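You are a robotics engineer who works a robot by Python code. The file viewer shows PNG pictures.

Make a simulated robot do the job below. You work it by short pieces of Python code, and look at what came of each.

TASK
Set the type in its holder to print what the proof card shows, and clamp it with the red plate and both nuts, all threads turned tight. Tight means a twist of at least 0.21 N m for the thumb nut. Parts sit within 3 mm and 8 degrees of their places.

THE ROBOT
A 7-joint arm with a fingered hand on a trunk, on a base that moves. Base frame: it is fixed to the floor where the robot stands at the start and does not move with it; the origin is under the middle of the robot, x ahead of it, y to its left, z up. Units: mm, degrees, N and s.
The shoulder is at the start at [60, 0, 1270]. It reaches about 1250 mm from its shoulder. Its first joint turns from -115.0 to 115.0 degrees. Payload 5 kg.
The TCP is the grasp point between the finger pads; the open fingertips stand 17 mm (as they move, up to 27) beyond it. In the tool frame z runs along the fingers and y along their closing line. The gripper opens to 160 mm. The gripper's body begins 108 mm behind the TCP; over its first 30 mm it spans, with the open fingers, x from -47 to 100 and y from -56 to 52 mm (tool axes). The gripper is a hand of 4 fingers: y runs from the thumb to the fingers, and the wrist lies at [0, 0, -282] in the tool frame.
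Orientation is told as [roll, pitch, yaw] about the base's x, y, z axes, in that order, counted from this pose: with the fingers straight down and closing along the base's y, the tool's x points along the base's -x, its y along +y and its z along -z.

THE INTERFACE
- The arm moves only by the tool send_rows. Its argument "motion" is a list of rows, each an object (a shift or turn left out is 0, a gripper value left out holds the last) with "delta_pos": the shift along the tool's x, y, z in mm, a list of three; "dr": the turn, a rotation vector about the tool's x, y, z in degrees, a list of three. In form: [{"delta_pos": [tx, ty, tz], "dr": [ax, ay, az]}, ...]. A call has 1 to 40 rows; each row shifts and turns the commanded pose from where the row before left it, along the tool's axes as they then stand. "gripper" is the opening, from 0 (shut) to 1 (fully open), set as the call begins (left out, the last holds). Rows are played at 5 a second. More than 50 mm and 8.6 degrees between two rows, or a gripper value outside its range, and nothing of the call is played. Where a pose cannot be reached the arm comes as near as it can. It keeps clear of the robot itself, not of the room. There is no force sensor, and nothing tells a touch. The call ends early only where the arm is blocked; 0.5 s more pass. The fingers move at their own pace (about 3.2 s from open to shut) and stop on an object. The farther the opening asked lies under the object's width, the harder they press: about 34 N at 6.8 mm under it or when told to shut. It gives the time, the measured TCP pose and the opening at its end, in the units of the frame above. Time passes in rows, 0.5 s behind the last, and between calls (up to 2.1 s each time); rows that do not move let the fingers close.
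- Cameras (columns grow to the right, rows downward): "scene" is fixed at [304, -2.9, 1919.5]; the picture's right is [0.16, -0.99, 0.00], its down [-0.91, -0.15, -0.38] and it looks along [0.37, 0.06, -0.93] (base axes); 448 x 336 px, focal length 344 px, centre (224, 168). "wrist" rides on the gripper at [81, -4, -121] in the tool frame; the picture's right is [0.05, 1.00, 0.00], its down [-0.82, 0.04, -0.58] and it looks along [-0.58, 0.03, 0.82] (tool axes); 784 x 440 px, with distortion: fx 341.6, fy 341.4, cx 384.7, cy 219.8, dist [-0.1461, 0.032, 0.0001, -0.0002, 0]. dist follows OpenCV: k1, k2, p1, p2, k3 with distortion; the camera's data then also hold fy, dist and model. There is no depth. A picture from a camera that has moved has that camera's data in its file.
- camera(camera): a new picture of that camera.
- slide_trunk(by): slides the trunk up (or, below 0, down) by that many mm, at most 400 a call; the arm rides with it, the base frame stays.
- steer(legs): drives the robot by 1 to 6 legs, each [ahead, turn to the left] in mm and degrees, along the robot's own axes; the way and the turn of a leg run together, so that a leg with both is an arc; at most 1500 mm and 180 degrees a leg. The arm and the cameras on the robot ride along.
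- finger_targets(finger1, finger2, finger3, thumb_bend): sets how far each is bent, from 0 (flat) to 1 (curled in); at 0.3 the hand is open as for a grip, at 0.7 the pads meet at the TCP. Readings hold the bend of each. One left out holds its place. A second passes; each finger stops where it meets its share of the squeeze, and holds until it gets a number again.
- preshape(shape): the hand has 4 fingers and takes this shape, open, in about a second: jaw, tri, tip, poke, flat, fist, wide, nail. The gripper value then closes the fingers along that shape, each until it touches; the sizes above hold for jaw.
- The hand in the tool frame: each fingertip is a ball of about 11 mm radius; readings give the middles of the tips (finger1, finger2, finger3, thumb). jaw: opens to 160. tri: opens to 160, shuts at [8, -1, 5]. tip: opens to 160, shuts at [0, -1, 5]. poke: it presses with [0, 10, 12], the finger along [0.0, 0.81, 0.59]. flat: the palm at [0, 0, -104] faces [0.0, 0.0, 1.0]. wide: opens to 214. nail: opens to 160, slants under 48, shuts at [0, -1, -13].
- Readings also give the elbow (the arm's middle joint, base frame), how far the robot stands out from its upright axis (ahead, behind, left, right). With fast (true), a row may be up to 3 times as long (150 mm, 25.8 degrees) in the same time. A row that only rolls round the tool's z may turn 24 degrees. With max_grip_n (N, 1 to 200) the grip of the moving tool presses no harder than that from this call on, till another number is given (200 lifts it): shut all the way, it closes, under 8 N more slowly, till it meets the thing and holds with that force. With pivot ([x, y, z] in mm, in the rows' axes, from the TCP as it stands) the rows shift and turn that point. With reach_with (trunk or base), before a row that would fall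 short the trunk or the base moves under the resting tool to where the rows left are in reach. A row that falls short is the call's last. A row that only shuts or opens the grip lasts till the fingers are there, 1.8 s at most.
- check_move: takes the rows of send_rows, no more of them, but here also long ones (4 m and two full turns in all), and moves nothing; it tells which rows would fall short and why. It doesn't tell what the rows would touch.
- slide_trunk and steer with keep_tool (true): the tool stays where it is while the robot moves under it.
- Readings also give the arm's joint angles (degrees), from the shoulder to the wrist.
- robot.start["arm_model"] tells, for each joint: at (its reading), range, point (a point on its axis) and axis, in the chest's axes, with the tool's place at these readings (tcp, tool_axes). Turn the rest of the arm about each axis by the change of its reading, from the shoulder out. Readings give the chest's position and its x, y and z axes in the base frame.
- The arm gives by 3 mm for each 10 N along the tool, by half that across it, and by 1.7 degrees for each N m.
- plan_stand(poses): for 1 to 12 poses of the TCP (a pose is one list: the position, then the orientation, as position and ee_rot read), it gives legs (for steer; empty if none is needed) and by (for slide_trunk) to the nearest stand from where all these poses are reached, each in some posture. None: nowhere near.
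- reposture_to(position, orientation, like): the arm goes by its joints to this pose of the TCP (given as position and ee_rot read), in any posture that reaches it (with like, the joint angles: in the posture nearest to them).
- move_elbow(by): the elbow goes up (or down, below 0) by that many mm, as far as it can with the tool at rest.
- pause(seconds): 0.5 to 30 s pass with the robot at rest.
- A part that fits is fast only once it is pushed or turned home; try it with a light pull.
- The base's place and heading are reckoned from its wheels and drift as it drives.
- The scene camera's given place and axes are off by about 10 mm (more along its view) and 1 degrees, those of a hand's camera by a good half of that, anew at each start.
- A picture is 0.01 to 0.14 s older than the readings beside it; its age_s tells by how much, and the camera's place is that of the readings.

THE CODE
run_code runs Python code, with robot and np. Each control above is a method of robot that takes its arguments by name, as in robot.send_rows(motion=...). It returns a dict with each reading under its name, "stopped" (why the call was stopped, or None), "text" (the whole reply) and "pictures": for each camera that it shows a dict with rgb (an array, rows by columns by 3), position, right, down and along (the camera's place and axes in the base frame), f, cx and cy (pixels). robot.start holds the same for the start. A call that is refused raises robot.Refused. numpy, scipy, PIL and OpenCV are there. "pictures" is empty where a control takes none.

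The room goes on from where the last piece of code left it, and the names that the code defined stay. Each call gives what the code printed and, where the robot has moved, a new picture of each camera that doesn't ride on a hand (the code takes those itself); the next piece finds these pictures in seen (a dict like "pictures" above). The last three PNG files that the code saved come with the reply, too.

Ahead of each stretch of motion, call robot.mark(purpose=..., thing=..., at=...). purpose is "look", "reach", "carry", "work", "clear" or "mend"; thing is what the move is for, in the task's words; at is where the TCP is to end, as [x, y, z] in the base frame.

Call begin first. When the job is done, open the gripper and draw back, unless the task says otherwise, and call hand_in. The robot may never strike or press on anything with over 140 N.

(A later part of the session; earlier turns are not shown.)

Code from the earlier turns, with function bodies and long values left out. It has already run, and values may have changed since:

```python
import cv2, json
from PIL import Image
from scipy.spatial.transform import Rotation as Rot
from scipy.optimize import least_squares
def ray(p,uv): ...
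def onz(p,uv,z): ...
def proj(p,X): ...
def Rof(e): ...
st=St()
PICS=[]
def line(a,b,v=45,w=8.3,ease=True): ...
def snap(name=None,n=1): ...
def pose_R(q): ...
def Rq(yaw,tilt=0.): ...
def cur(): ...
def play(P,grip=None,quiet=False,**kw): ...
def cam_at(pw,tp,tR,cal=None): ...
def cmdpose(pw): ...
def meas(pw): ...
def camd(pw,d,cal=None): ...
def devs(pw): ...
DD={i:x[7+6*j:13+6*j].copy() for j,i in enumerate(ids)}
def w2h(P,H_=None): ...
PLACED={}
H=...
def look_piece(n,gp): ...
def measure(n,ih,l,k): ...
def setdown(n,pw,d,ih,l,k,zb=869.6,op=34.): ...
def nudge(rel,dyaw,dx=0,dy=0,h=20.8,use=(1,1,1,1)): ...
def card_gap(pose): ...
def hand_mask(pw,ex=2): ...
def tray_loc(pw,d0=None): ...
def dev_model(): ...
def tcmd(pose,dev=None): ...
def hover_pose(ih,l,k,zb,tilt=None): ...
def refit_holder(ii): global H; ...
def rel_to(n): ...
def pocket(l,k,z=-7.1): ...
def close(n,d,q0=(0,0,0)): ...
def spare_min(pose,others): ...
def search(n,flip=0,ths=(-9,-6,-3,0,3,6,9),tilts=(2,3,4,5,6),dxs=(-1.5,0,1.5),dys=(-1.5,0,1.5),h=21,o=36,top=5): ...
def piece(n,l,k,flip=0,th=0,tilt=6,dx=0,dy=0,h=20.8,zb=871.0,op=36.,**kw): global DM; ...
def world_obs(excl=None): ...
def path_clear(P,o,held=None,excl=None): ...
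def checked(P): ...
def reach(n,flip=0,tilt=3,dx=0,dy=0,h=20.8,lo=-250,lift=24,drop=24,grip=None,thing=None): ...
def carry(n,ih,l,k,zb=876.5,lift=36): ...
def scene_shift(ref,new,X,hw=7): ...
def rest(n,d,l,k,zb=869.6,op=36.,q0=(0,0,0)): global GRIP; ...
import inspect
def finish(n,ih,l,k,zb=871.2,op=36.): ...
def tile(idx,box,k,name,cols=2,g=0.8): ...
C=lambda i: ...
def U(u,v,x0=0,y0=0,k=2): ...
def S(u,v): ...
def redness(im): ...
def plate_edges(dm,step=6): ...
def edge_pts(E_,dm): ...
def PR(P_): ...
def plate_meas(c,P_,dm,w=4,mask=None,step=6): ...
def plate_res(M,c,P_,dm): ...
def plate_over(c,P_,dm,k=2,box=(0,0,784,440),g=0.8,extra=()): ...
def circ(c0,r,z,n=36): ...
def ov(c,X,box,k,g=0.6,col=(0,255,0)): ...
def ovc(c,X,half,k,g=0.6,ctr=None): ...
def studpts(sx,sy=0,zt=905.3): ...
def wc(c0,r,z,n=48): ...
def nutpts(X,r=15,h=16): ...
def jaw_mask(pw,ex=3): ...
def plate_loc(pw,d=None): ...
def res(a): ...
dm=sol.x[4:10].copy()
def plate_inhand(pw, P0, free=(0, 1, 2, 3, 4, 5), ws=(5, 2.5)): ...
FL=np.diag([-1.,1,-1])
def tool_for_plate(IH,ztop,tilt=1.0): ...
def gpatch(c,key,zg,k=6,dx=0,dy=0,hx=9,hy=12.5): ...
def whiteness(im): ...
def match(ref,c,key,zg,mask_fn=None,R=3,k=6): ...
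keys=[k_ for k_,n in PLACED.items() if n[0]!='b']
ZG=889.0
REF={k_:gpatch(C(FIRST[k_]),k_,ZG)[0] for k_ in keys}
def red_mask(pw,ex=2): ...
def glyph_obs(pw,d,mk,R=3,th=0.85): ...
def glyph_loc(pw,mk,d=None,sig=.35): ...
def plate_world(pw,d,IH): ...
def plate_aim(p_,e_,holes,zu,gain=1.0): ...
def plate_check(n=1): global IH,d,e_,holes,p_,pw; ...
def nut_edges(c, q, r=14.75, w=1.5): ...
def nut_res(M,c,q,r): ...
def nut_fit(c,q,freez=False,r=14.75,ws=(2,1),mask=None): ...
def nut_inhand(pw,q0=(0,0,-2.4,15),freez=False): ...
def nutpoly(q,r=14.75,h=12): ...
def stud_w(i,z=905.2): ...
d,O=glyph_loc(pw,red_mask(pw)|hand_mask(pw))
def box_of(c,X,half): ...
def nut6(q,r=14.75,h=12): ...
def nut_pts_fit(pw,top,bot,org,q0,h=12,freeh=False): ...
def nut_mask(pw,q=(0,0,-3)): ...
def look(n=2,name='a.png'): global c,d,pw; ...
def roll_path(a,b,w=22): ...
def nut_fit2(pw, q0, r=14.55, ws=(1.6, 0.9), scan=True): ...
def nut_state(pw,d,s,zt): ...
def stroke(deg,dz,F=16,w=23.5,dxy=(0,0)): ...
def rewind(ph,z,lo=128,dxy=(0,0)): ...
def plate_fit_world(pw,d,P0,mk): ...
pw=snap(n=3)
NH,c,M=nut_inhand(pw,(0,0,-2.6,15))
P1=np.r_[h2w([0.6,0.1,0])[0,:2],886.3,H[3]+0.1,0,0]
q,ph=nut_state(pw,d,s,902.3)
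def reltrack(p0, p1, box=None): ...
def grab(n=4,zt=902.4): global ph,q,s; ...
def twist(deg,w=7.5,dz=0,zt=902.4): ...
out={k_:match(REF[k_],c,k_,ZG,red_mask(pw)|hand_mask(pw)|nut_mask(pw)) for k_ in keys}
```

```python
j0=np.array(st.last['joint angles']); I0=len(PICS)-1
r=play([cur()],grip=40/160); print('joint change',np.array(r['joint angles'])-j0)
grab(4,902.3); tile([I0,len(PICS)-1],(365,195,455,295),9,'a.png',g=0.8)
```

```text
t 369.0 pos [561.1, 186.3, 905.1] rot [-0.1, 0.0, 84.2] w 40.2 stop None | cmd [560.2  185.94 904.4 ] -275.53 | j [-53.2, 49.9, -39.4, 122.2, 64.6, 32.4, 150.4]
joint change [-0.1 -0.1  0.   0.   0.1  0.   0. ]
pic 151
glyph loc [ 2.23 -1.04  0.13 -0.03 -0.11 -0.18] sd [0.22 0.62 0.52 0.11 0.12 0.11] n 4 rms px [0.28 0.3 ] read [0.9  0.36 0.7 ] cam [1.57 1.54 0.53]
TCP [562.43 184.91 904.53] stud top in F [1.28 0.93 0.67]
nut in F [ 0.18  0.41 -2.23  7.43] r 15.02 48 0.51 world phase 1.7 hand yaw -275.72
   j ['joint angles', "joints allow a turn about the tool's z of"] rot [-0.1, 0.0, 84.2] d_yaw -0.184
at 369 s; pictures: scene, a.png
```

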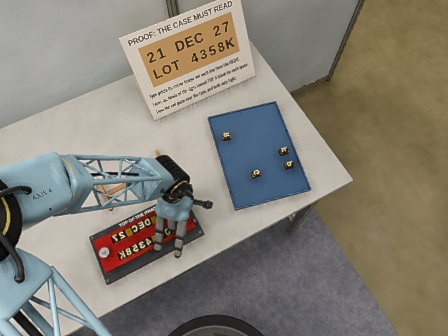

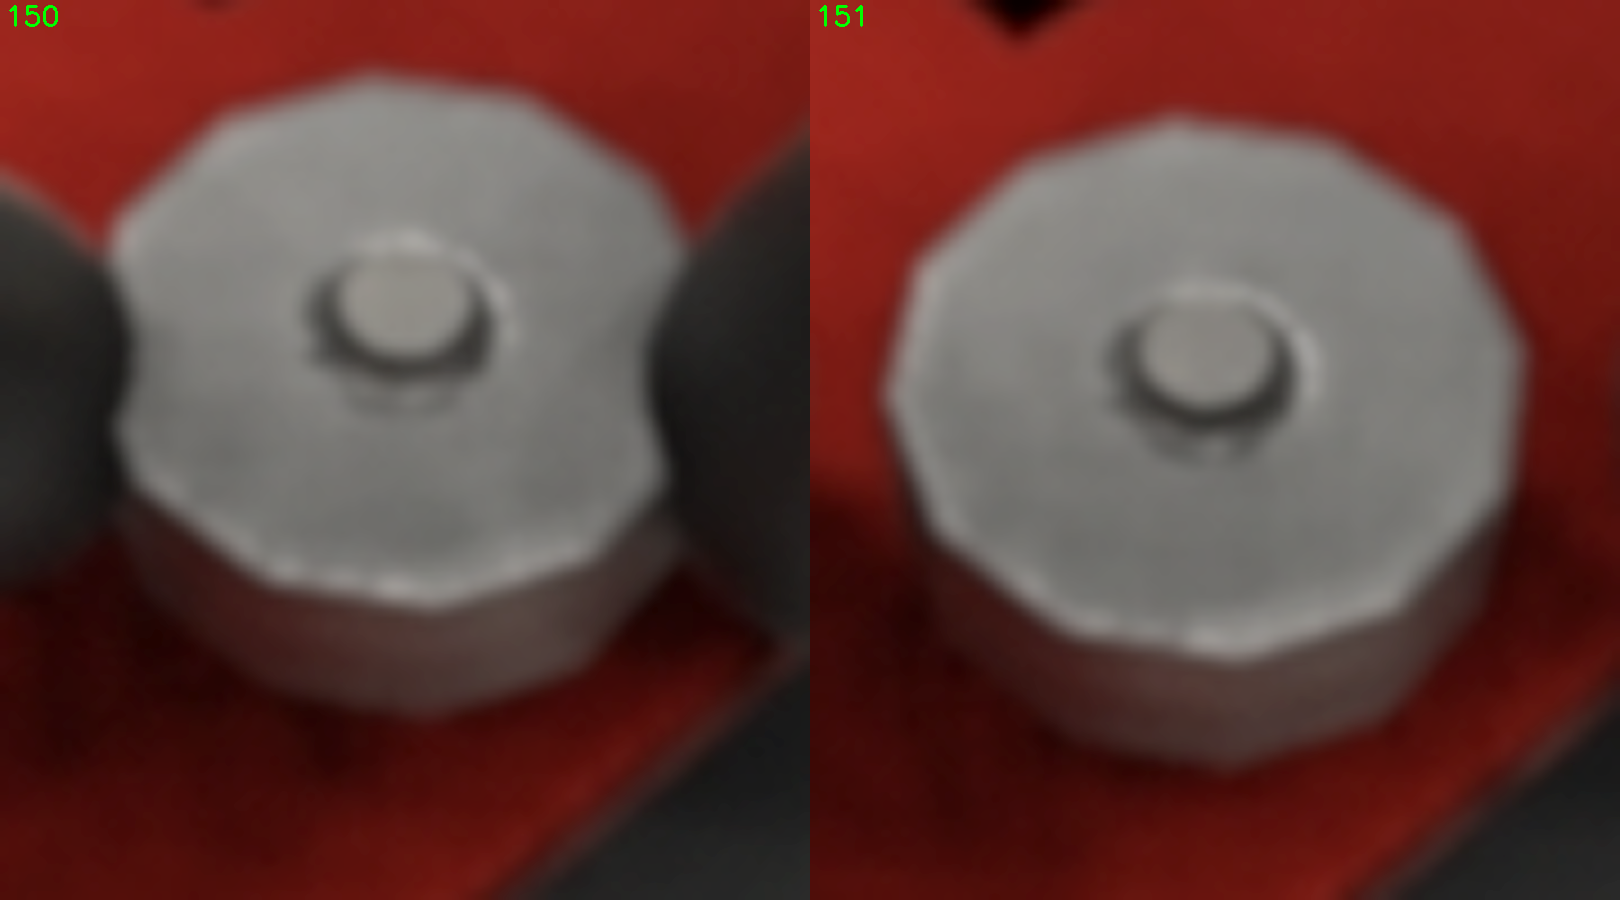

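```python
a=cur(); b=a.copy(); b[3]=-193.3; b[4]=1.5; b[2]=904.8; m=(a+b)/2; m[2]=906.0
b[:2]+=[-0.2,0.2]
P=line(a,m,w=8.4,ease=False)+line(m,b,w=8.4,ease=False); checked(P)
play(P,grip=40/160); grab(4,902.3)
r=play([cur()],grip=0.0,max_grip_n=30); print(r['fingertips'],r['bend']); grab(4,902.3)
twist(15,w=5,zt=902.3)
```

```text
t 371.1 pos [583.3, 166.8, 907.0] rot [1.5, 3.4, 136.9] w 37.0 stop stopped in row 9: the arm was blocked; the commanded pose is now the measured one | cmd [560.   186.14 904.8 ] -193.3 | j [-46.8, 47.4, -32.7, 120.7, 50.9, 25.6, 108.6]
clock: 371.1
position: [583.3, 166.8, 907.0]
ee_rot: [1.5, 3.4, 136.9]
grip_width: 37.0
shape: tip
bend: [0.02, 0.6, 0.01, 0.61]
fingertips: [[30.4, 124.1, -15.7], [-0.3, 30.0, 6.8], [-29.6, 125.8, -15.1], [-0.5, -29.2, 2.3]]
joint angles: [-46.8, 47.4, -32.7, 120.7, 50.9, 25.6, 108.6]
elbow: [349.7, 271.0, 1582.4]
joints allow a turn about the tool's z of: [80.0, -360.0]
trunk travel left (down, up): [-625.0, 365.0]
robot x, y, heading: [5.8, -2.4, 0.3]
stands out: [667.0, 310.0, 356.0, 350.0]
chest position: [2.0, 0.8, 1271.0]
chest axes: [[1.0, 0.0006, -0.0019], [-0.0006, 1.0, 0.0004], [0.0019, -0.0004, 1.0]]
stopped in row 9: the arm was blocked; the commanded pose is now the measured one
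Traceback (most recent call last):
  File "code141", line 4, in <module>
    play(P,grip=40/160); grab(4,902.3)
    ~~~~^^^^^^^^^^^^^^^
  File "code20", line 12, in play
    if r['stopped']: print(r['text']); raise RuntimeError('stopped')
                                       ^^^^^^^^^^^^^^^^^^^^^^^^^^^^^
RuntimeError: stopped
at 371 s; pictures: scene
```

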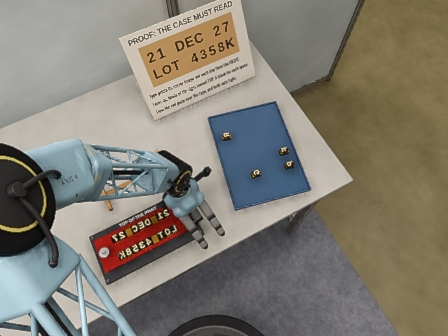

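```python
r=st.last
st.p=np.array(r['position'],float); st.R=Rof(r['ee_rot']); st.yaw=r['ee_rot'][2]-360; st.tilt=1.5
pw=snap('a.png',n=4)
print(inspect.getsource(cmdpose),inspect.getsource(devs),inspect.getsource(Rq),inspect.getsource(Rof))
SC4=np.clip(np.mean([robot.camera(camera='scene')['pictures']['scene']['rgb'].astype(np.float32) for i in range(6)],0)+.5,0,255).astype(np.uint8)
Image.fromarray(cv2.resize(SC4[160:290,80:230],None,fx=9,fy=9,interpolation=cv2.INTER_CUBIC)).save('b.png')
```

```text
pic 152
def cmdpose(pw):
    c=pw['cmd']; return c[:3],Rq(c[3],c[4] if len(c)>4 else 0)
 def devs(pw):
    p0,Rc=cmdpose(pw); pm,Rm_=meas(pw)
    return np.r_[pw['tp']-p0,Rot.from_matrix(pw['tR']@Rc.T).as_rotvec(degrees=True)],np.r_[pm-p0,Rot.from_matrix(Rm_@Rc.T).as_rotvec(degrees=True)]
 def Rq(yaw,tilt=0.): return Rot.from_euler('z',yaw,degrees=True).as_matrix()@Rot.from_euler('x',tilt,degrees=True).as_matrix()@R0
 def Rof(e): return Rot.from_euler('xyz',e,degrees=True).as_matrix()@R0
at 371 s; pictures: a.png, b.png
```

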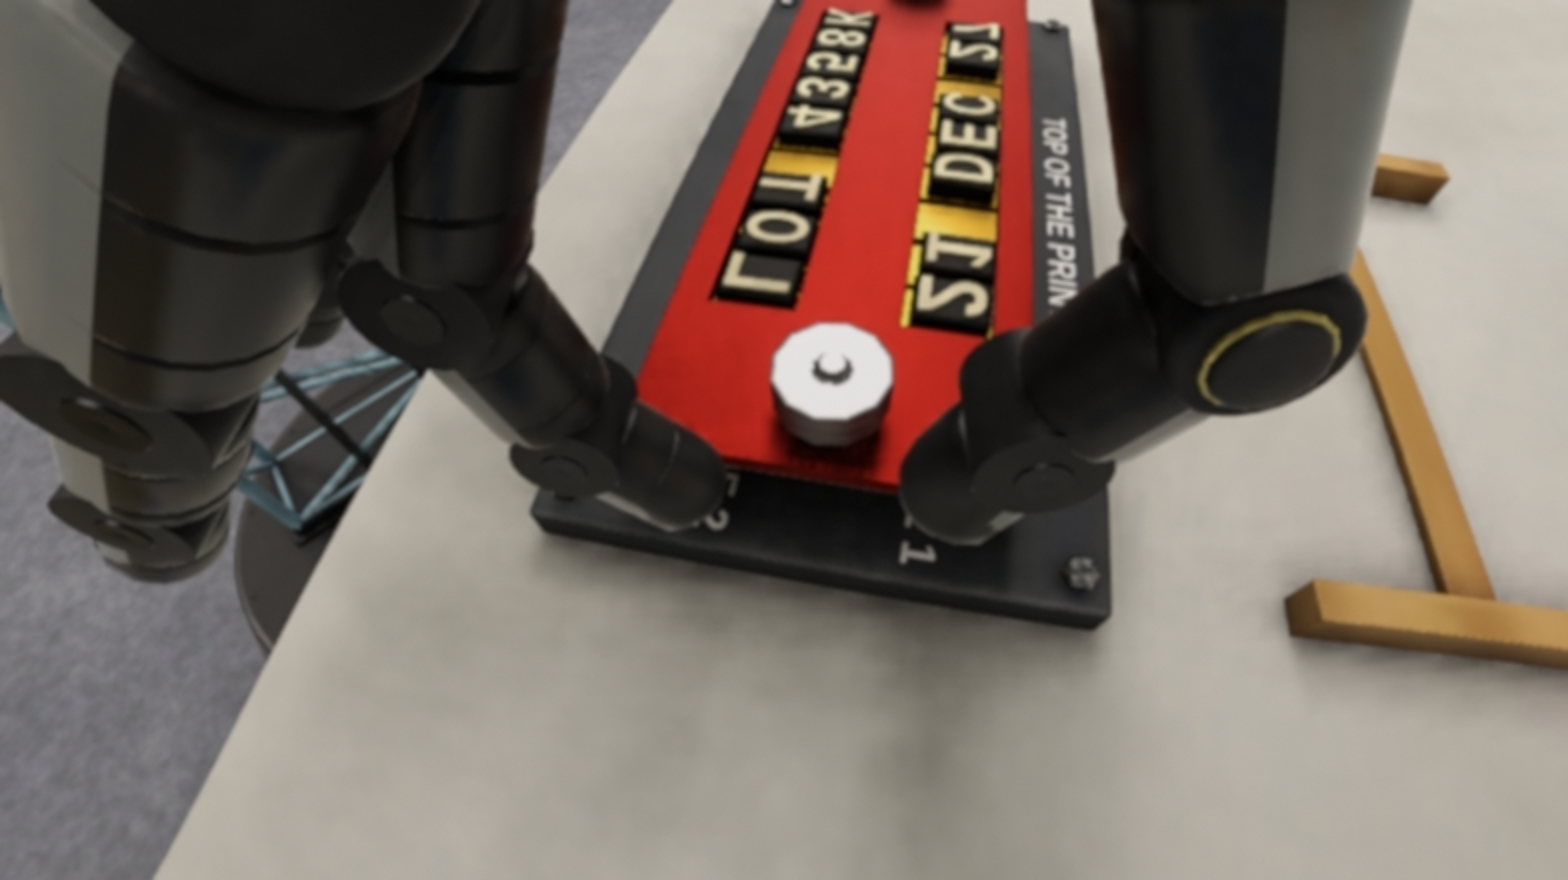

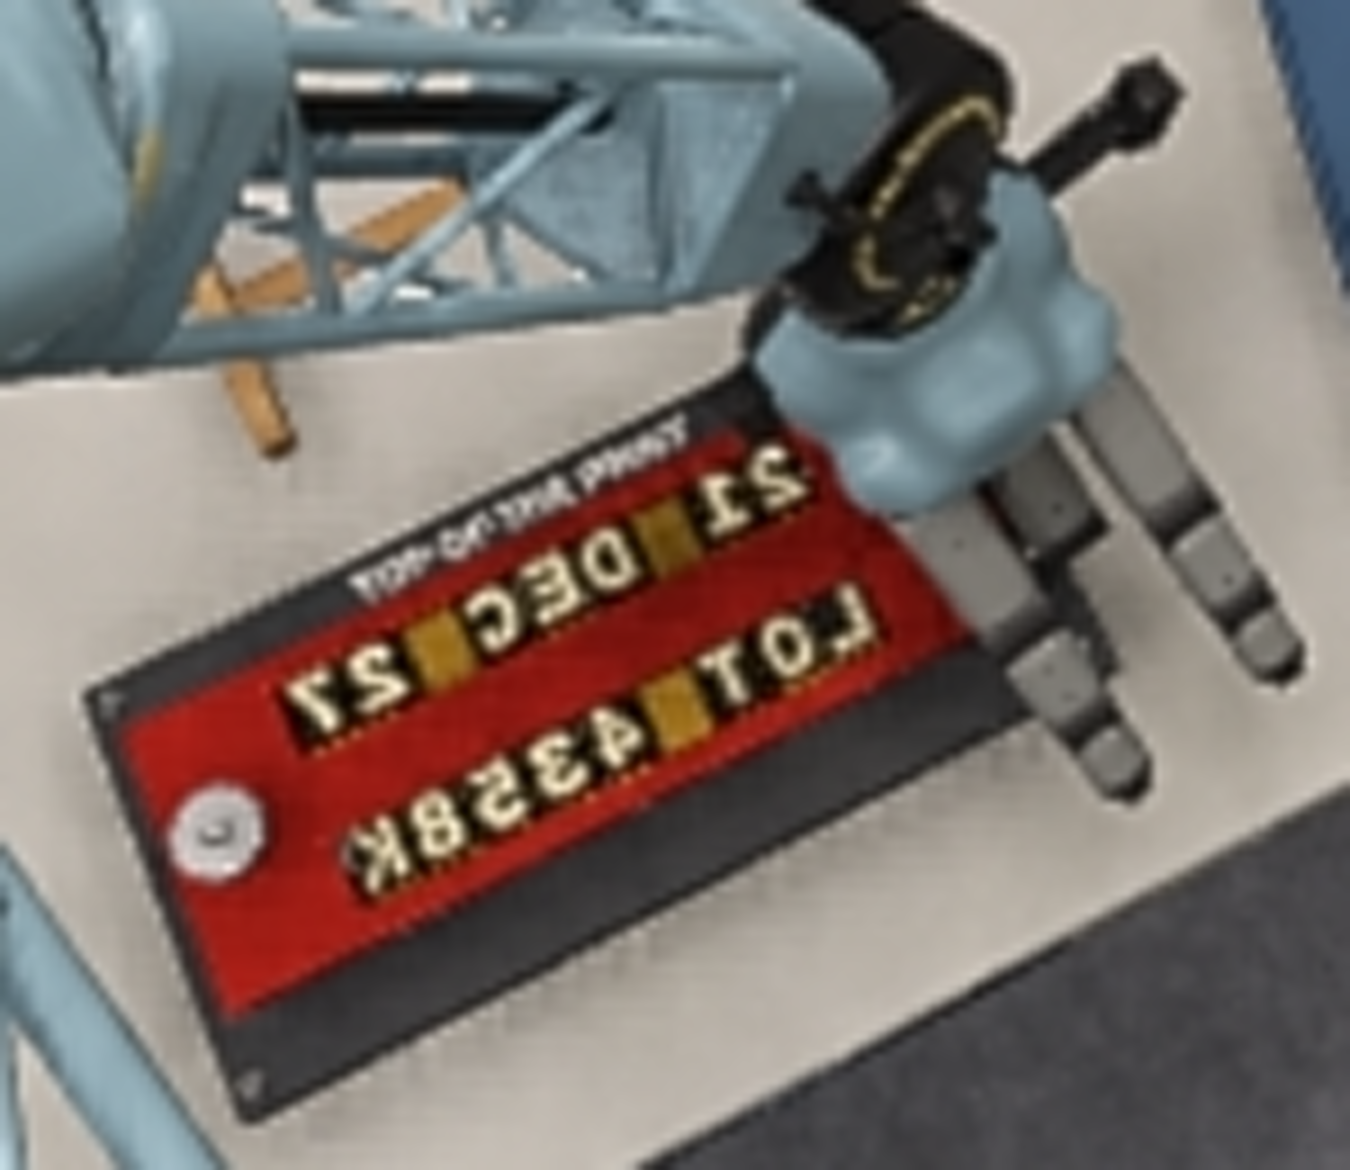

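```python
p=PICS[152]; c=cam_at(p,*meas(p)); sF=(stud_w(1,902.3)-c['Tp'])@(c['TR']@FL); print(sF)
RF=c['TR']@FL; X=onz(c,U(832,370),902.3)[0]; print(X)
cf=cam_at(p,np.zeros(3),FL); q_,r_,n_,sc_=nut_fit2(p,(X-c['Tp'])@RF); ph=(q_[3]+st.yaw)%30; print(q_,r_,n_,ph)
y0=-215+(ph-15+215)%30; print(y0)
a=cur(); a[4]=1.5
a1=a.copy(); a1[:3]+=pose_R(H)@[2,0,5]; a1[4]=1
a2=a1.copy(); a2[2]=917; a2[4]=0
b=np.r_[560.0,186.1,913.5,y0,0]
P=[a1,a2]+line(a2,b,v=12,w=8,ease=True); checked(P)
robot.mark(purpose='mend',thing='thumb nut',at=[float(v) for v in stud_w(1,905)])
play(P,grip=40/160); grab(4,902.3)
Image.fromarray(plate_over(c,P1,dm)).save('a.png')
out={k_:match(REF[k_],c,k_,ZG,red_mask(pw)|hand_mask(pw)|nut_mask(pw)) for k_ in keys}
print({PLACED[k_]:np.round(v,2).tolist() for k_,v in out.items() if v})
```

```text
[28.4  -2.19 -3.01]
[560.7  187.29 902.3 ]
[29.85 -2.15 -2.93 14.94] 14.69 39 1.839944916812101
-193.1600550831879
t 373.0 pos [558.7, 184.9, 911.6] rot [-0.1, 0.2, 167.6] w 39.1 stop None | cmd [560.  186.1 913.5] -193.16 | j [-39.9, 42.8, -22.7, 122.9, 43.9, 22.2, 83.4]
pic 153
glyph loc [-0.37 -1.51 -1.04  0.14 -0.21  0.7 ] sd [0.45 0.21 0.47 0.11 0.13 0.09] n 7 rms px [0.19 0.43] read [-1.3 -1.2 -1.9] cam [-1.06  0.18 -0.76]
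TCP [559.63 184.59 912.46] stud top in F [-1.56 -2.05 -7.27]
nut in F [ -2.59  -1.36 -10.16  13.67] r 14.59 48 0.66 world phase 1.2 hand yaw -192.46
   j ['joint angles', "joints allow a turn about the tool's z of"] rot [-0.1, 0.2, 167.6] d_yaw 0.701
{'L': [-0.66, -0.51, 0.93], 'O': [-0.03, 0.01, 0.97], 'T': [-0.04, 0.12, 0.98], '4': [0.3, -0.13, 0.94], '3': [0.07, 0.16, 0.95], '5': [0.38, 0.09, 0.93], '8': [-0.25, -0.1, 0.93]}
at 373 s; pictures: scene, a.png
```

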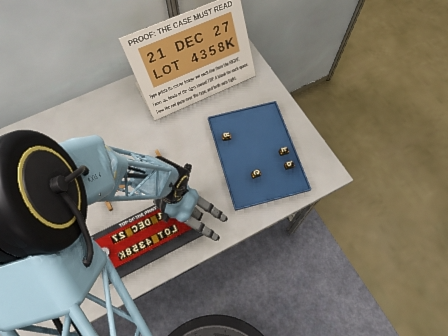

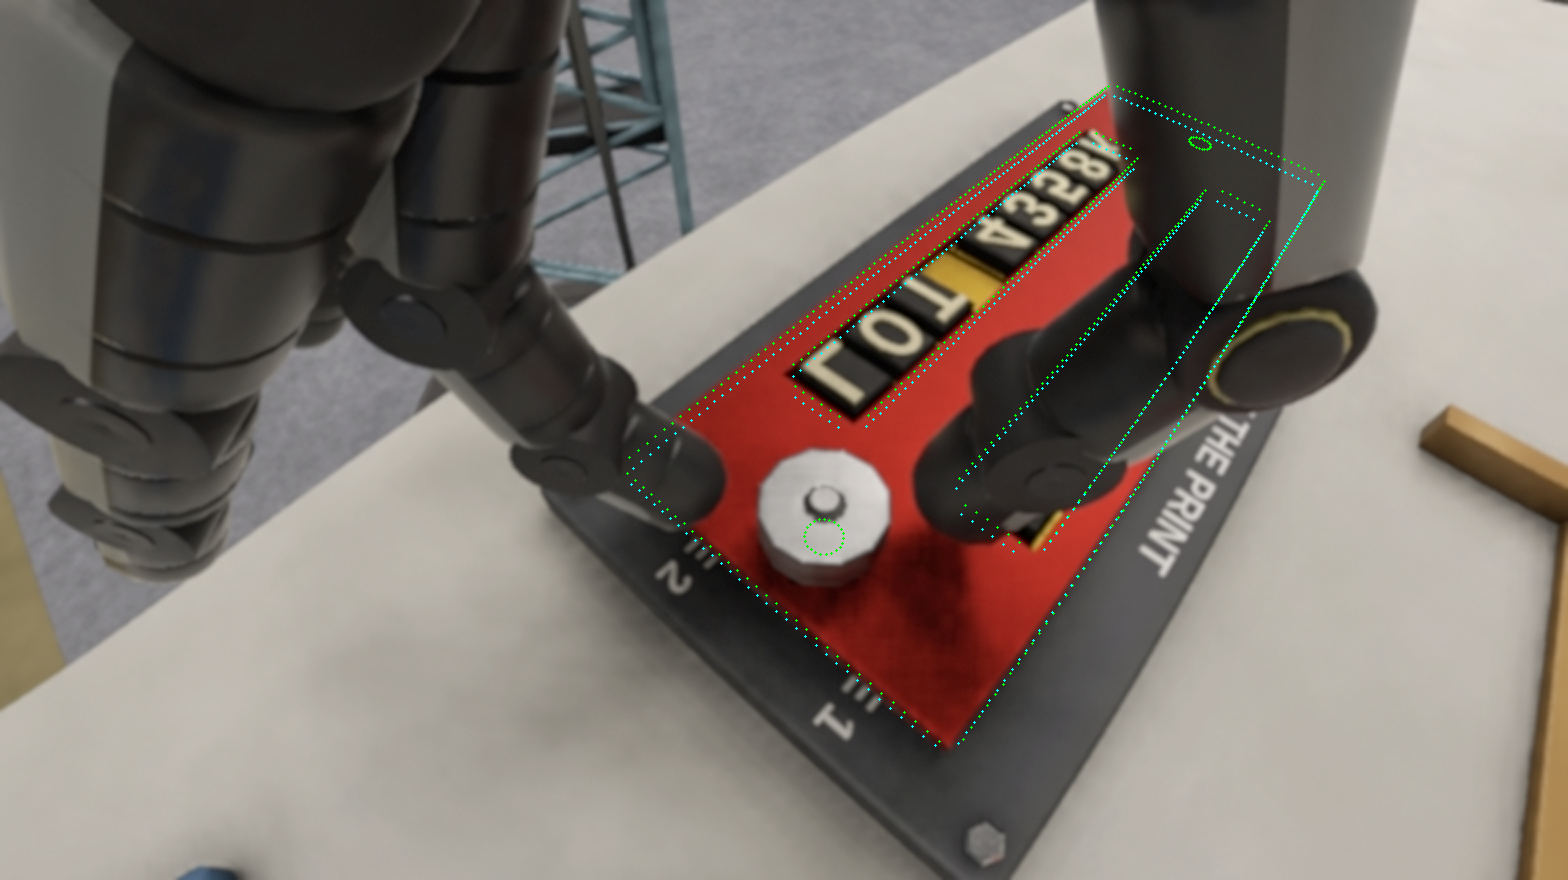

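```python
st.p=st.p+np.array([-2.4,-0.9,-1.4]); st.yaw+=0.6; st.R=Rot.from_euler('z',0.6,degrees=True).as_matrix()@st.R
a=cur(); b=a.copy(); b[:3]+=Rq(a[3],0)@FL@np.array([-2.4,-1.3,0]); b[2]+=905.1-912.46; b[3]=-223.8; print(b)
m=b.copy(); m[2]+=2.5
robot.mark(purpose='work',thing='thumb nut',at=[float(v) for v in stud_w(1,905.1)])
play(line(a,m,v=10,w=8.2,ease=False)+[b],grip=37/160); grab(4,902.3)
tile([len(PICS)-2,len(PICS)-1],(365,195,455,295),9,'a.png',g=0.8)
```

```text
[ 560.23  185.95  904.74 -223.8     0.  ]
t 374.5 pos [560.7, 185.1, 907.4] rot [-0.2, 0.0, 136.2] w 37.5 stop None | cmd [560.23 185.95 904.74] -223.8 | j [-44.7, 45.4, -28.7, 122.5, 53.6, 25.4, 106.5]
pic 154
glyph loc [ 1.55 -1.09  1.17  0.37  0.04 -0.01] sd [0.28 0.31 0.42 0.1  0.12 0.07] n 13 rms px [0.27 0.33] read [ 0.47 -0.85  2.66] cam [0.44 0.77 2.9 ]
TCP [561.78 184.86 905.91] stud top in F [ 1.08 -0.91 -0.72]
nut in F [-0.39 -0.65 -3.61 15.34] r 14.49 48 0.7 world phase 1.5 hand yaw -223.81
   j ['joint angles', "joints allow a turn about the tool's z of"] rot [-0.2, 0.0, 136.2] d_yaw -0.005
at 374 s; pictures: scene, a.png
```

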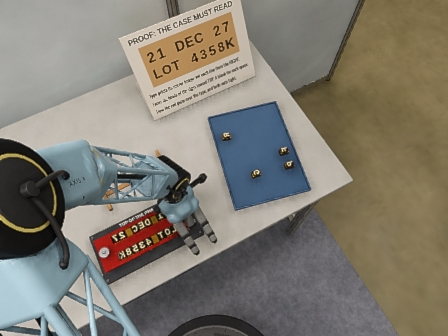

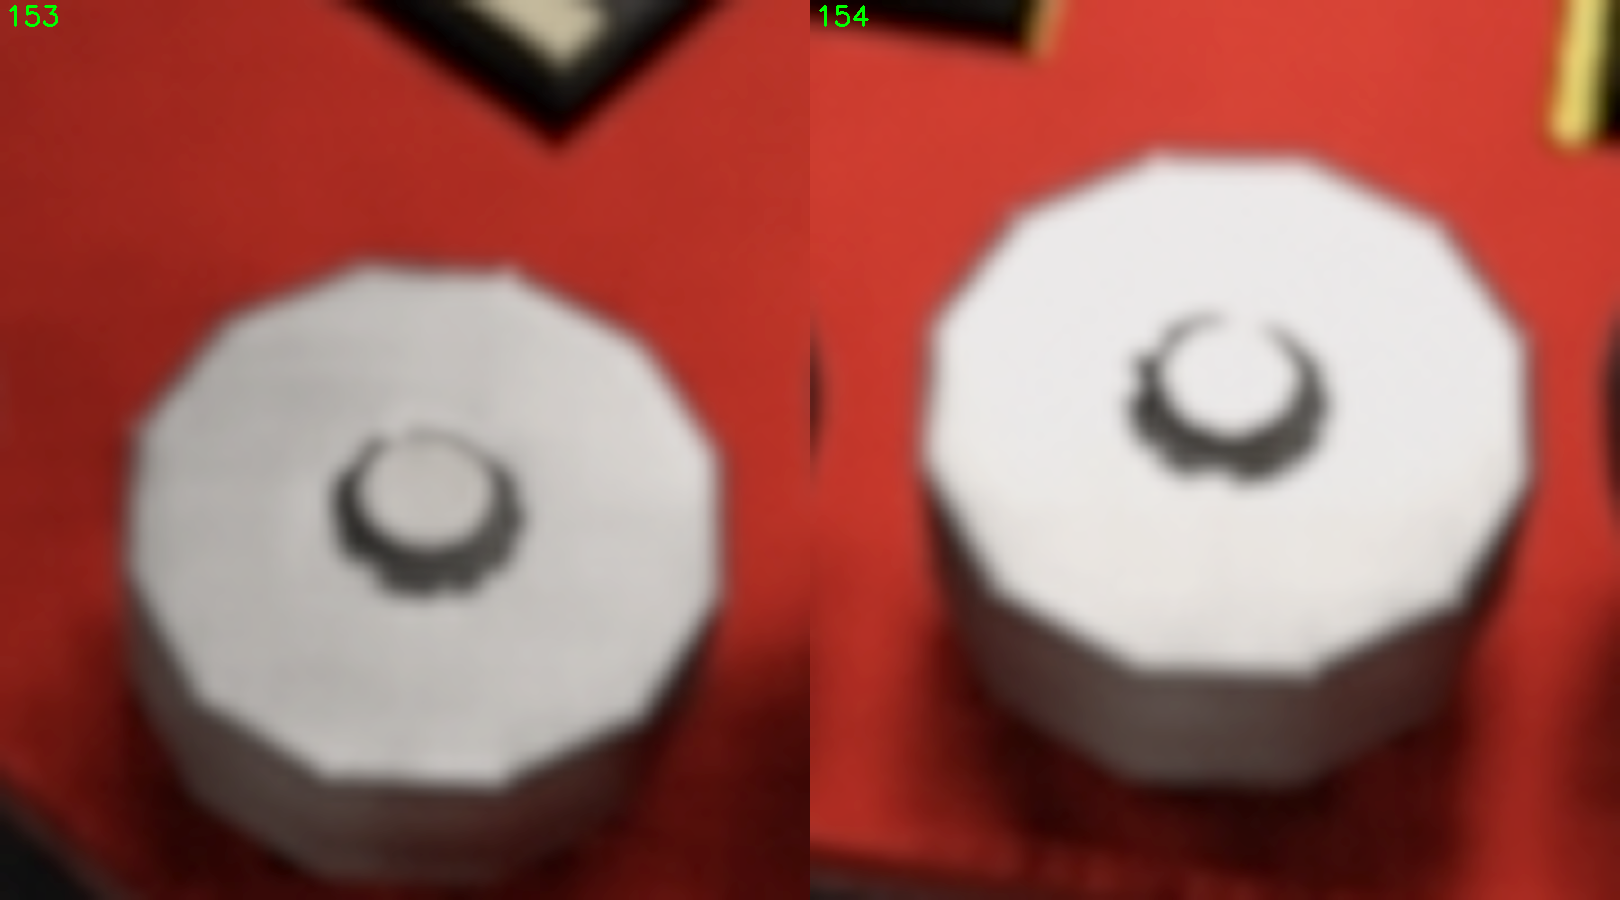

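```python
a=cur(); a[:3]+=Rq(a[3],0)@FL@np.array([-0.2,-0.4,-0.6])
r=play([a,a,a,a,a],grip=0.0,max_grip_n=30); print(r['fingertips'],r['bend']); grab(4,902.3)
twist(15,w=5,zt=902.3)
```

```text
t 376.8 pos [561.7, 187.0, 905.4] rot [-0.2, -0.1, 136.4] w 25.6 stop None | cmd [560.65 186.1  904.14] -223.8 | j [-44.7, 45.5, -28.7, 122.4, 53.6, 25.4, 106.6]
[[29.6, 99.7, 3.3], [0.2, 22.3, 6.4], [-31.3, 101.2, 2.5], [0.1, -24.9, 3.6]] [0.24, 0.64, 0.22, 0.63]
pic 155
glyph loc [ 0.95 -0.13  0.91  0.3   0.06  0.11] sd [0.28 0.3  0.39 0.1  0.11 0.07] n 12 rms px [0.23 0.35] read [1.05 0.9  1.26] cam [-0.03  0.94  1.64]
TCP [561.6  185.97 905.05] stud top in F [ 0.19 -0.24  0.15]
nut in F [-1.07 -0.04 -2.75 15.48] r 14.51 39 0.78 world phase 1.8 hand yaw -223.69
   j ['joint angles', "joints allow a turn about the tool's z of"] rot [-0.2, -0.1, 136.4] d_yaw 0.112
t 377.9 pos [562.2, 186.9, 905.1] rot [-0.2, 0.1, 121.3] w 24.1 stop None | cmd [560.65 186.1  904.14] -238.8 | j [-47.3, 46.5, -31.8, 122.4, 57.3, 27.0, 118.6]
[[30.4, 95.1, 4.1], [0.1, 20.7, 6.3], [-29.9, 93.4, 4.5], [-0.9, -24.4, 3.2]]
pic 156
glyph loc [ 1.4  -0.61  0.86  0.15 -0.07  0.13] sd [0.21 0.32 0.38 0.11 0.13 0.08] n 13 rms px [0.38 0.28] read [1.55 0.8  0.96] cam [1.1  0.53 1.63]
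TCP [562.05 185.48 905.  ] stud top in F [ 0.89 -0.05  0.2 ]
nut in F [-0.49  0.13 -2.7   0.55] r 14.58 35 0.84 world phase 1.9 hand yaw -238.67
   j ['joint angles', "joints allow a turn about the tool's z of"] rot [-0.2, 0.1, 121.3] d_yaw 0.125
at 378 s; pictures: scene, a.png
```

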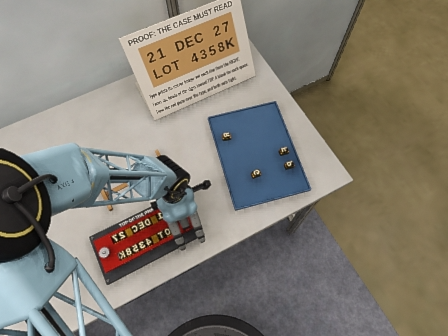

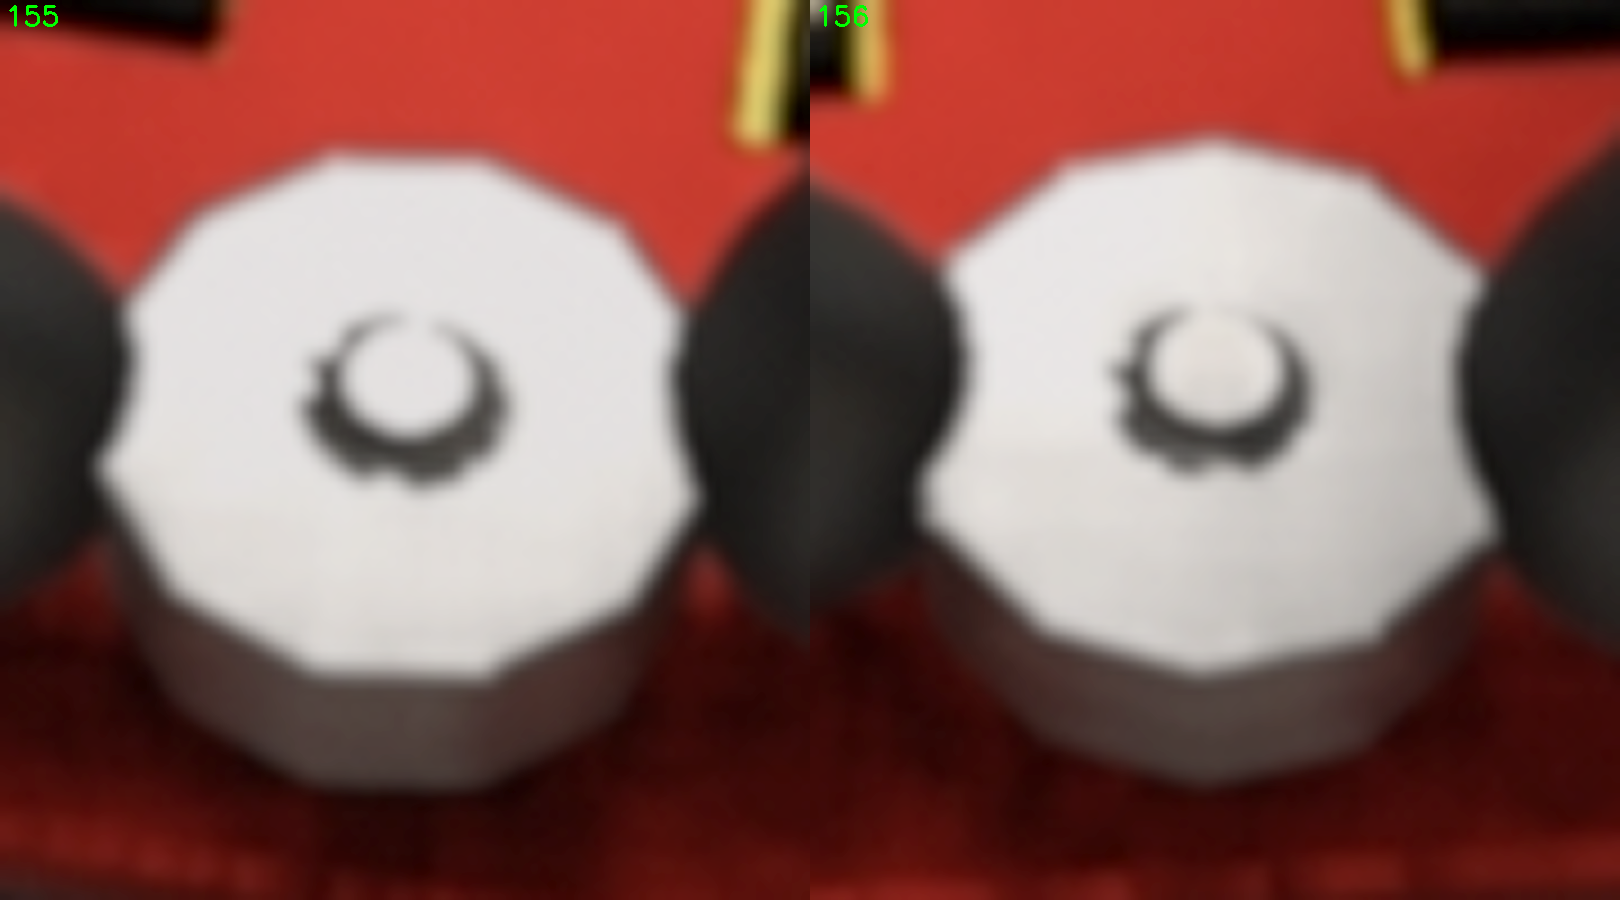

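```python
j0=np.array(st.last['joint angles']); T0=c['Tp'].copy(); q0_=q.copy(); I0=len(PICS)-1
a=cur(); a[:3]+=Rq(a[3],0)@FL@np.array([4.,0,0]); r=play(line(cur(),a,v=2,ease=False)); print(r['fingertips'],np.array(r['joint angles'])-j0)
grab(4,902.3); print('hand moved (F)',(c['Tp']-T0)@Rq(a[3],0)@FL,'nut in hand moved',q-q0_)
tile([I0,len(PICS)-1],(365,195,455,295),9,'a.png',g=0.8)
```

```text
t 378.5 pos [560.5, 186.2, 905.2] rot [-0.2, 0.2, 121.3] w 24.4 stop None | cmd [558.57 189.52 904.14] -238.8 | j [-47.6, 46.6, -31.9, 122.4, 57.2, 27.0, 119.0]
[[30.4, 95.1, 4.1], [0.1, 20.7, 6.3], [-29.9, 93.4, 4.5], [0.0, -23.1, 3.7]] [-0.3  0.1 -0.1  0.  -0.1  0.   0.4]
pic 157
glyph loc [ 3.37 -3.29  0.57  0.07 -0.17 -0.01] sd [0.2  0.3  0.37 0.1  0.12 0.07] n 13 rms px [0.36 0.27] read [ 1.93 -3.32  1.06] cam [ 2.69 -1.25  1.65]
TCP [561.95 186.23 904.71] stud top in F [0.2  0.25 0.49]
nut in F [-1.17  0.43 -2.41  0.54] r 14.61 32 0.83 world phase 1.7 hand yaw -238.81
   j ['joint angles', "joints allow a turn about the tool's z of"] rot [-0.2, 0.2, 121.3] d_yaw -0.013
hand moved (F) [ 0.69 -0.3  -0.29] nut in hand moved [-0.68  0.3   0.29 -0.01]
at 378 s; pictures: scene, a.png
```

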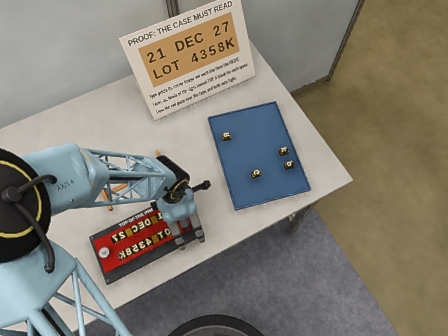

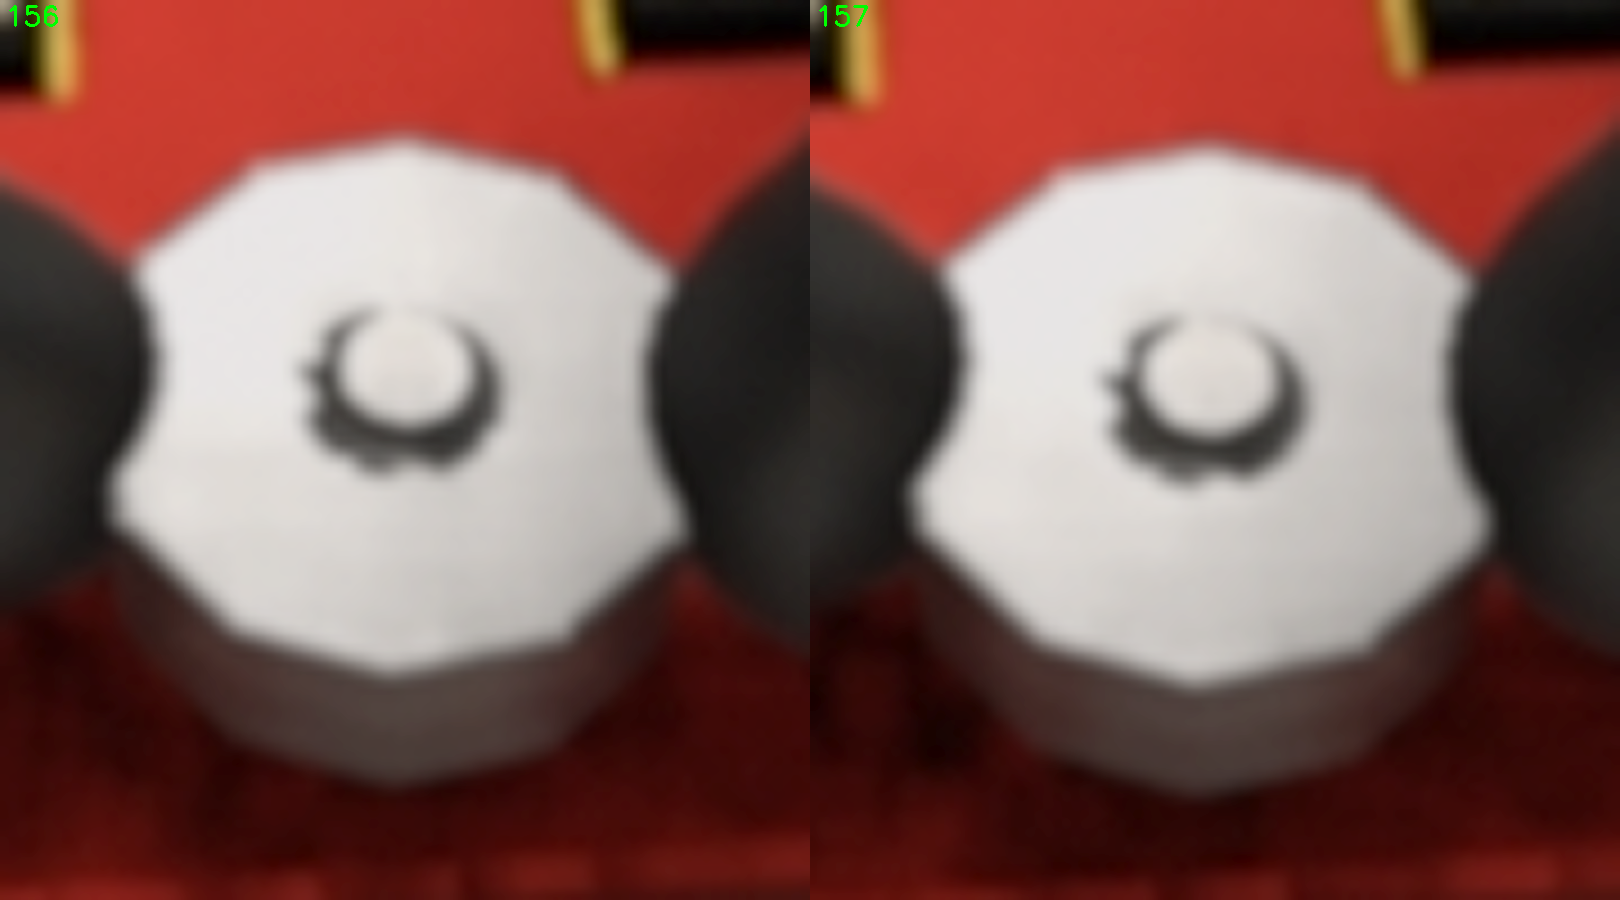

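```python
a=cur(); a[:3]+=Rq(a[3],0)@FL@np.array([3.,0,0]); r=play(line(cur(),a,v=2,ease=False)); print(r['fingertips'],np.array(r['joint angles'])-j0)
grab(4,902.3); print('hand moved (F)',(c['Tp']-T0)@Rq(a[3],0)@FL,'nut in hand moved',q-q0_)
tile([I0,len(PICS)-1],(365,195,455,295),9,'a.png',g=0.8)
```

```text
t 379.0 pos [560.4, 187.4, 906.1] rot [-0.2, 0.2, 120.9] w 24.4 stop None | cmd [557.02 192.08 904.14] -238.8 | j [-47.9, 46.6, -32.0, 122.5, 57.3, 26.9, 119.4]
[[30.4, 95.1, 4.1], [0.1, 20.7, 6.3], [-29.9, 93.4, 4.5], [0.0, -23.1, 3.7]] [-0.6  0.1 -0.2  0.1  0.  -0.1  0.8]
pic 158
glyph loc [ 4.63 -5.16  0.45 -0.02 -0.25 -0.19] sd [0.21 0.31 0.39 0.11 0.13 0.07] n 13 rms px [0.33 0.29] read [ 3.38 -4.68  1.96] cam [ 3.88 -3.72  1.34]
TCP [561.65 186.93 904.59] stud top in F [-0.55  0.35  0.61]
nut in F [-1.88  0.48 -2.29  1.08] r 14.6 32 0.83 world phase 2.1 hand yaw -238.99
   j ['joint angles', "joints allow a turn about the tool's z of"] rot [-0.2, 0.2, 120.9] d_yaw -0.189
hand moved (F) [ 1.44 -0.41 -0.41] nut in hand moved [-1.39  0.35  0.41  0.53]
at 379 s; pictures: scene, a.png
```

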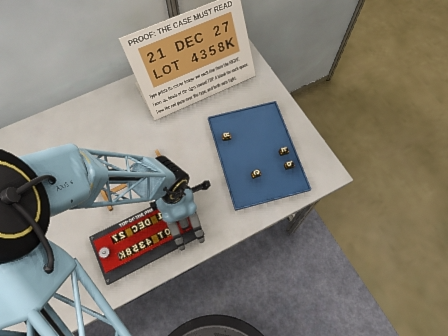

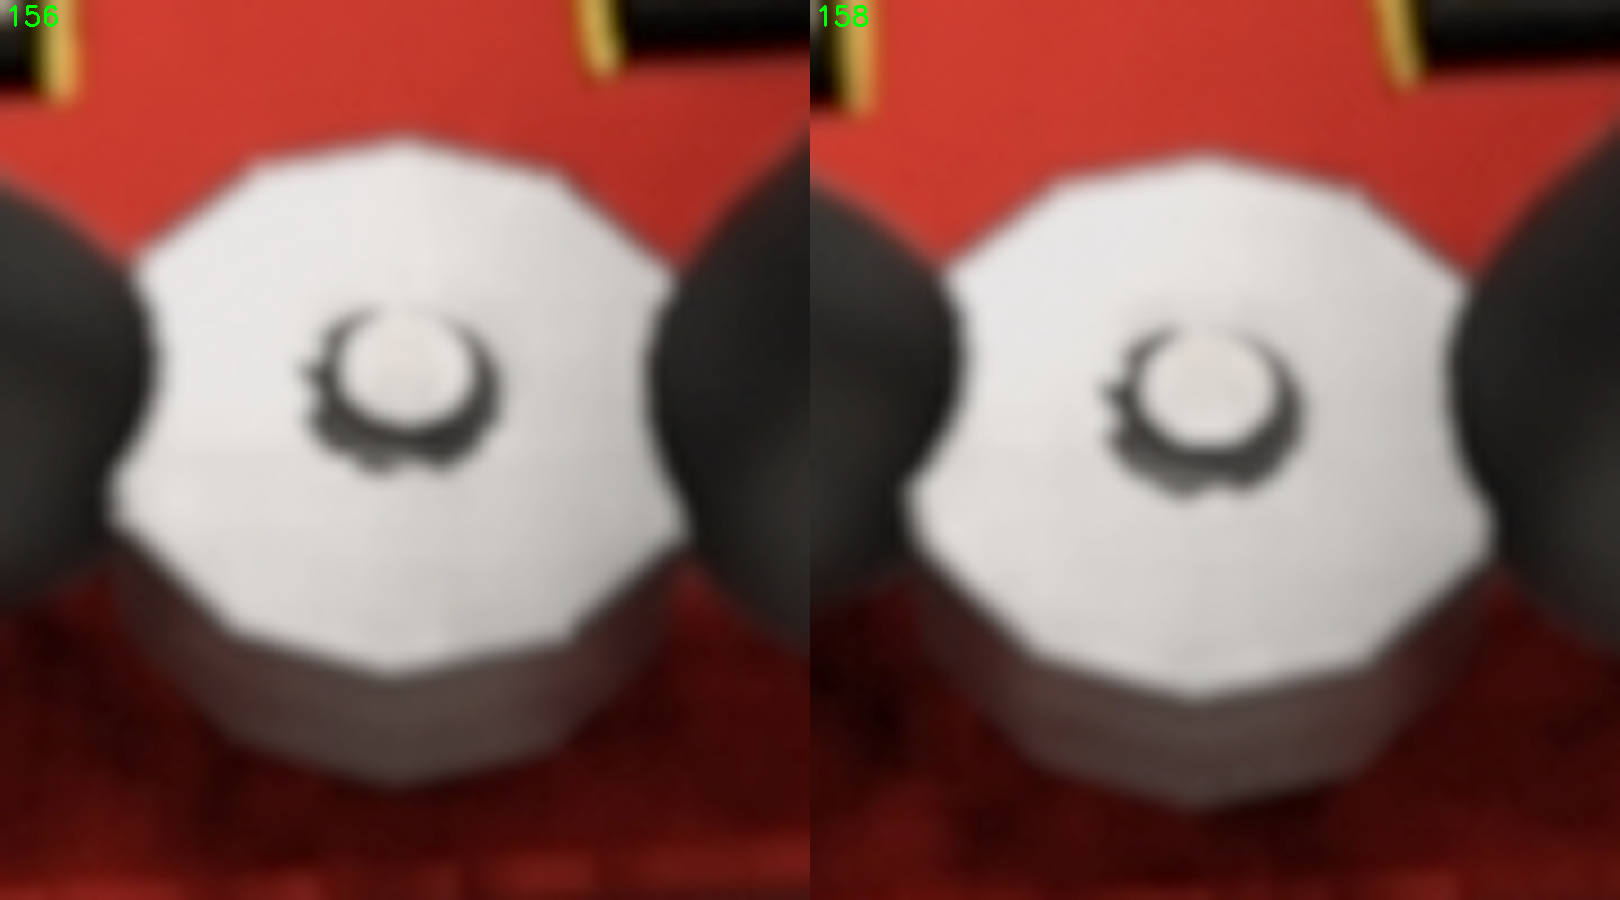

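```python
def depth_pts(c,uv):
    out=[]
    for u in uv:
        for z,hx,hy in((888.,92,40),(886.,146,53),(864.4,161,78),(850.,1e4,1e4)):
            X=onz(c,u,z)[0]; h_=w2h(X)[0]
            if abs(h_[0])<hx and abs(h_[1])<hy: break
        if z==850 and (h_[1]<-115 or ray(c,u)[0][2]>-0.15): X=onz(c,u,0.)[0]
        out.append(X)
    return np.array(out)
def reg(i0,i1):
    p0,p1=PICS[i0],PICS[i1]; c0=C(i0); g0=cv2.cvtColor(p0['rgb'],cv2.COLOR_RGB2GRAY); g1=cv2.cvtColor(p1['rgb'],cv2.COLOR_RGB2GRAY)
    mk=cv2.dilate(hand_mask(p0,3)|hand_mask(p1,3)|nut_mask(p0),np.ones((13,13),np.uint8))
    pts=cv2.goodFeaturesToTrack(g0,300,0.01,5,mask=(1-mk).astype(np.uint8),blockSize=5).reshape(-1,2)
    X=depth_pts(c0,pts); keep=X[:,2]>800; X=X[keep]; pts=pts[keep]
    init=proj(C(i1),X).astype(np.float32)
    p2,ok_,_=cv2.calcOpticalFlowPyrLK(g0,g1,pts.astype(np.float32),init.copy(),winSize=(13,13),maxLevel=0,flags=cv2.OPTFLOW_USE_INITIAL_FLOW,criteria=(3,50,1e-3))
    ok_=ok_.ravel()>0; X=X[ok_]; p2=p2[ok_]
    sol=least_squares(lambda a:(proj(camd(p1,a),X)-p2).ravel()/.1,DD[i1],loss='cauchy')
    sd=np.sqrt(np.diag(np.linalg.inv(sol.jac.T@sol.jac))); print(i0,i1,'n',len(X),'change of deviation',np.round(sol.x-DD[i0],3).tolist(),'sd yaw',sd[5].round(3),'mad',np.median(np.abs(sol.fun)).round(2)*.1)
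for pr in((150,151),(154,155),(156,157),(157,158),(112,113),(144,145)): reg(*pr)
```

```text
150 151 n 85 change of deviation [0.513, 2.552, 0.214, 0.134, -0.059, 0.053] sd yaw 0.007 mad 0.10600000000000001
154 155 n 187 change of deviation [-0.47, 0.693, -0.171, -0.07, 0.056, 0.079] sd yaw 0.007 mad 0.08100000000000002
156 157 n 178 change of deviation [1.978, -2.683, -0.237, -0.117, -0.097, -0.146] sd yaw 0.005 mad 0.046000000000000006
157 158 n 184 change of deviation [1.265, -1.933, -0.116, -0.072, -0.08, -0.189] sd yaw 0.005 mad 0.045000000000000005
112 113 n 282 change of deviation [0.171, 0.352, 0.467, 0.004, -0.013, 0.007] sd yaw 0.004 mad 0.08800000000000001
144 145 n 96 change of deviation [-10.116, 6.235, -0.804, 0.628, 1.054, -0.786] sd yaw 0.009 mad 0.11499999999999999
at 379 s; pictures: none, as the robot has not moved
```

```python
print(st.last['chest axes'],st.last['chest position'])
a=cur(); b=a.copy(); b[:3]-=Rq(a[3],0)@FL@np.array([7.,0,0]); m=b.copy(); m[3]-=3; b[3]-=22
r=play([(a+m)/2,m]+line(m,b,w=6.4,ease=False)); print(r['fingertips']); j0=np.array(r['joint angles'])
grab(4,902.3); I0=len(PICS)-1
print(st.last['chest axes'],st.last['chest position'])
tile([I0-1,I0],(365,195,455,295),9,'a.png',g=0.8)
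```

```text
[[1.0, -0.0033, -0.0005], [0.0033, 1.0, 0.0003], [0.0005, -0.0003, 1.0]] [1.5, -0.7, 1269.6]
t 380.5 pos [561.5, 186.1, 905.5] rot [-0.2, 0.1, 100.2] w 24.7 stop None | cmd [560.65 186.1  904.14] -260.8 | j [-50.7, 48.3, -35.9, 122.3, 61.5, 29.8, 136.7]
[[30.4, 95.1, 4.1], [0.1, 20.7, 6.3], [-29.9, 93.4, 4.5], [-0.5, -23.6, 3.5]]
pic 159
glyph loc [ 1.44 -0.6   0.51  0.03 -0.12  1.  ] sd [0.24 0.57 0.5  0.12 0.12 0.1 ] n 5 rms px [0.21 0.37] read [0.85 0.   1.36] cam [-0.28  0.96 -0.13]
TCP [562.09 185.5  904.65] stud top in F [0.84 0.32 0.55]
nut in F [-0.45  0.26 -2.35 20.51] r 14.71 34 0.84 world phase 0.7 hand yaw -259.8
   j ['joint angles', "joints allow a turn about the tool's z of"] rot [-0.2, 0.1, 100.2] d_yaw 0.997
[[1.0, -0.0029, 0.0], [0.0029, 1.0, -0.0002], [0.0, 0.0002, 1.0]] [0.1, 0.7, 1269.9]
at 381 s; pictures: scene, a.png
```

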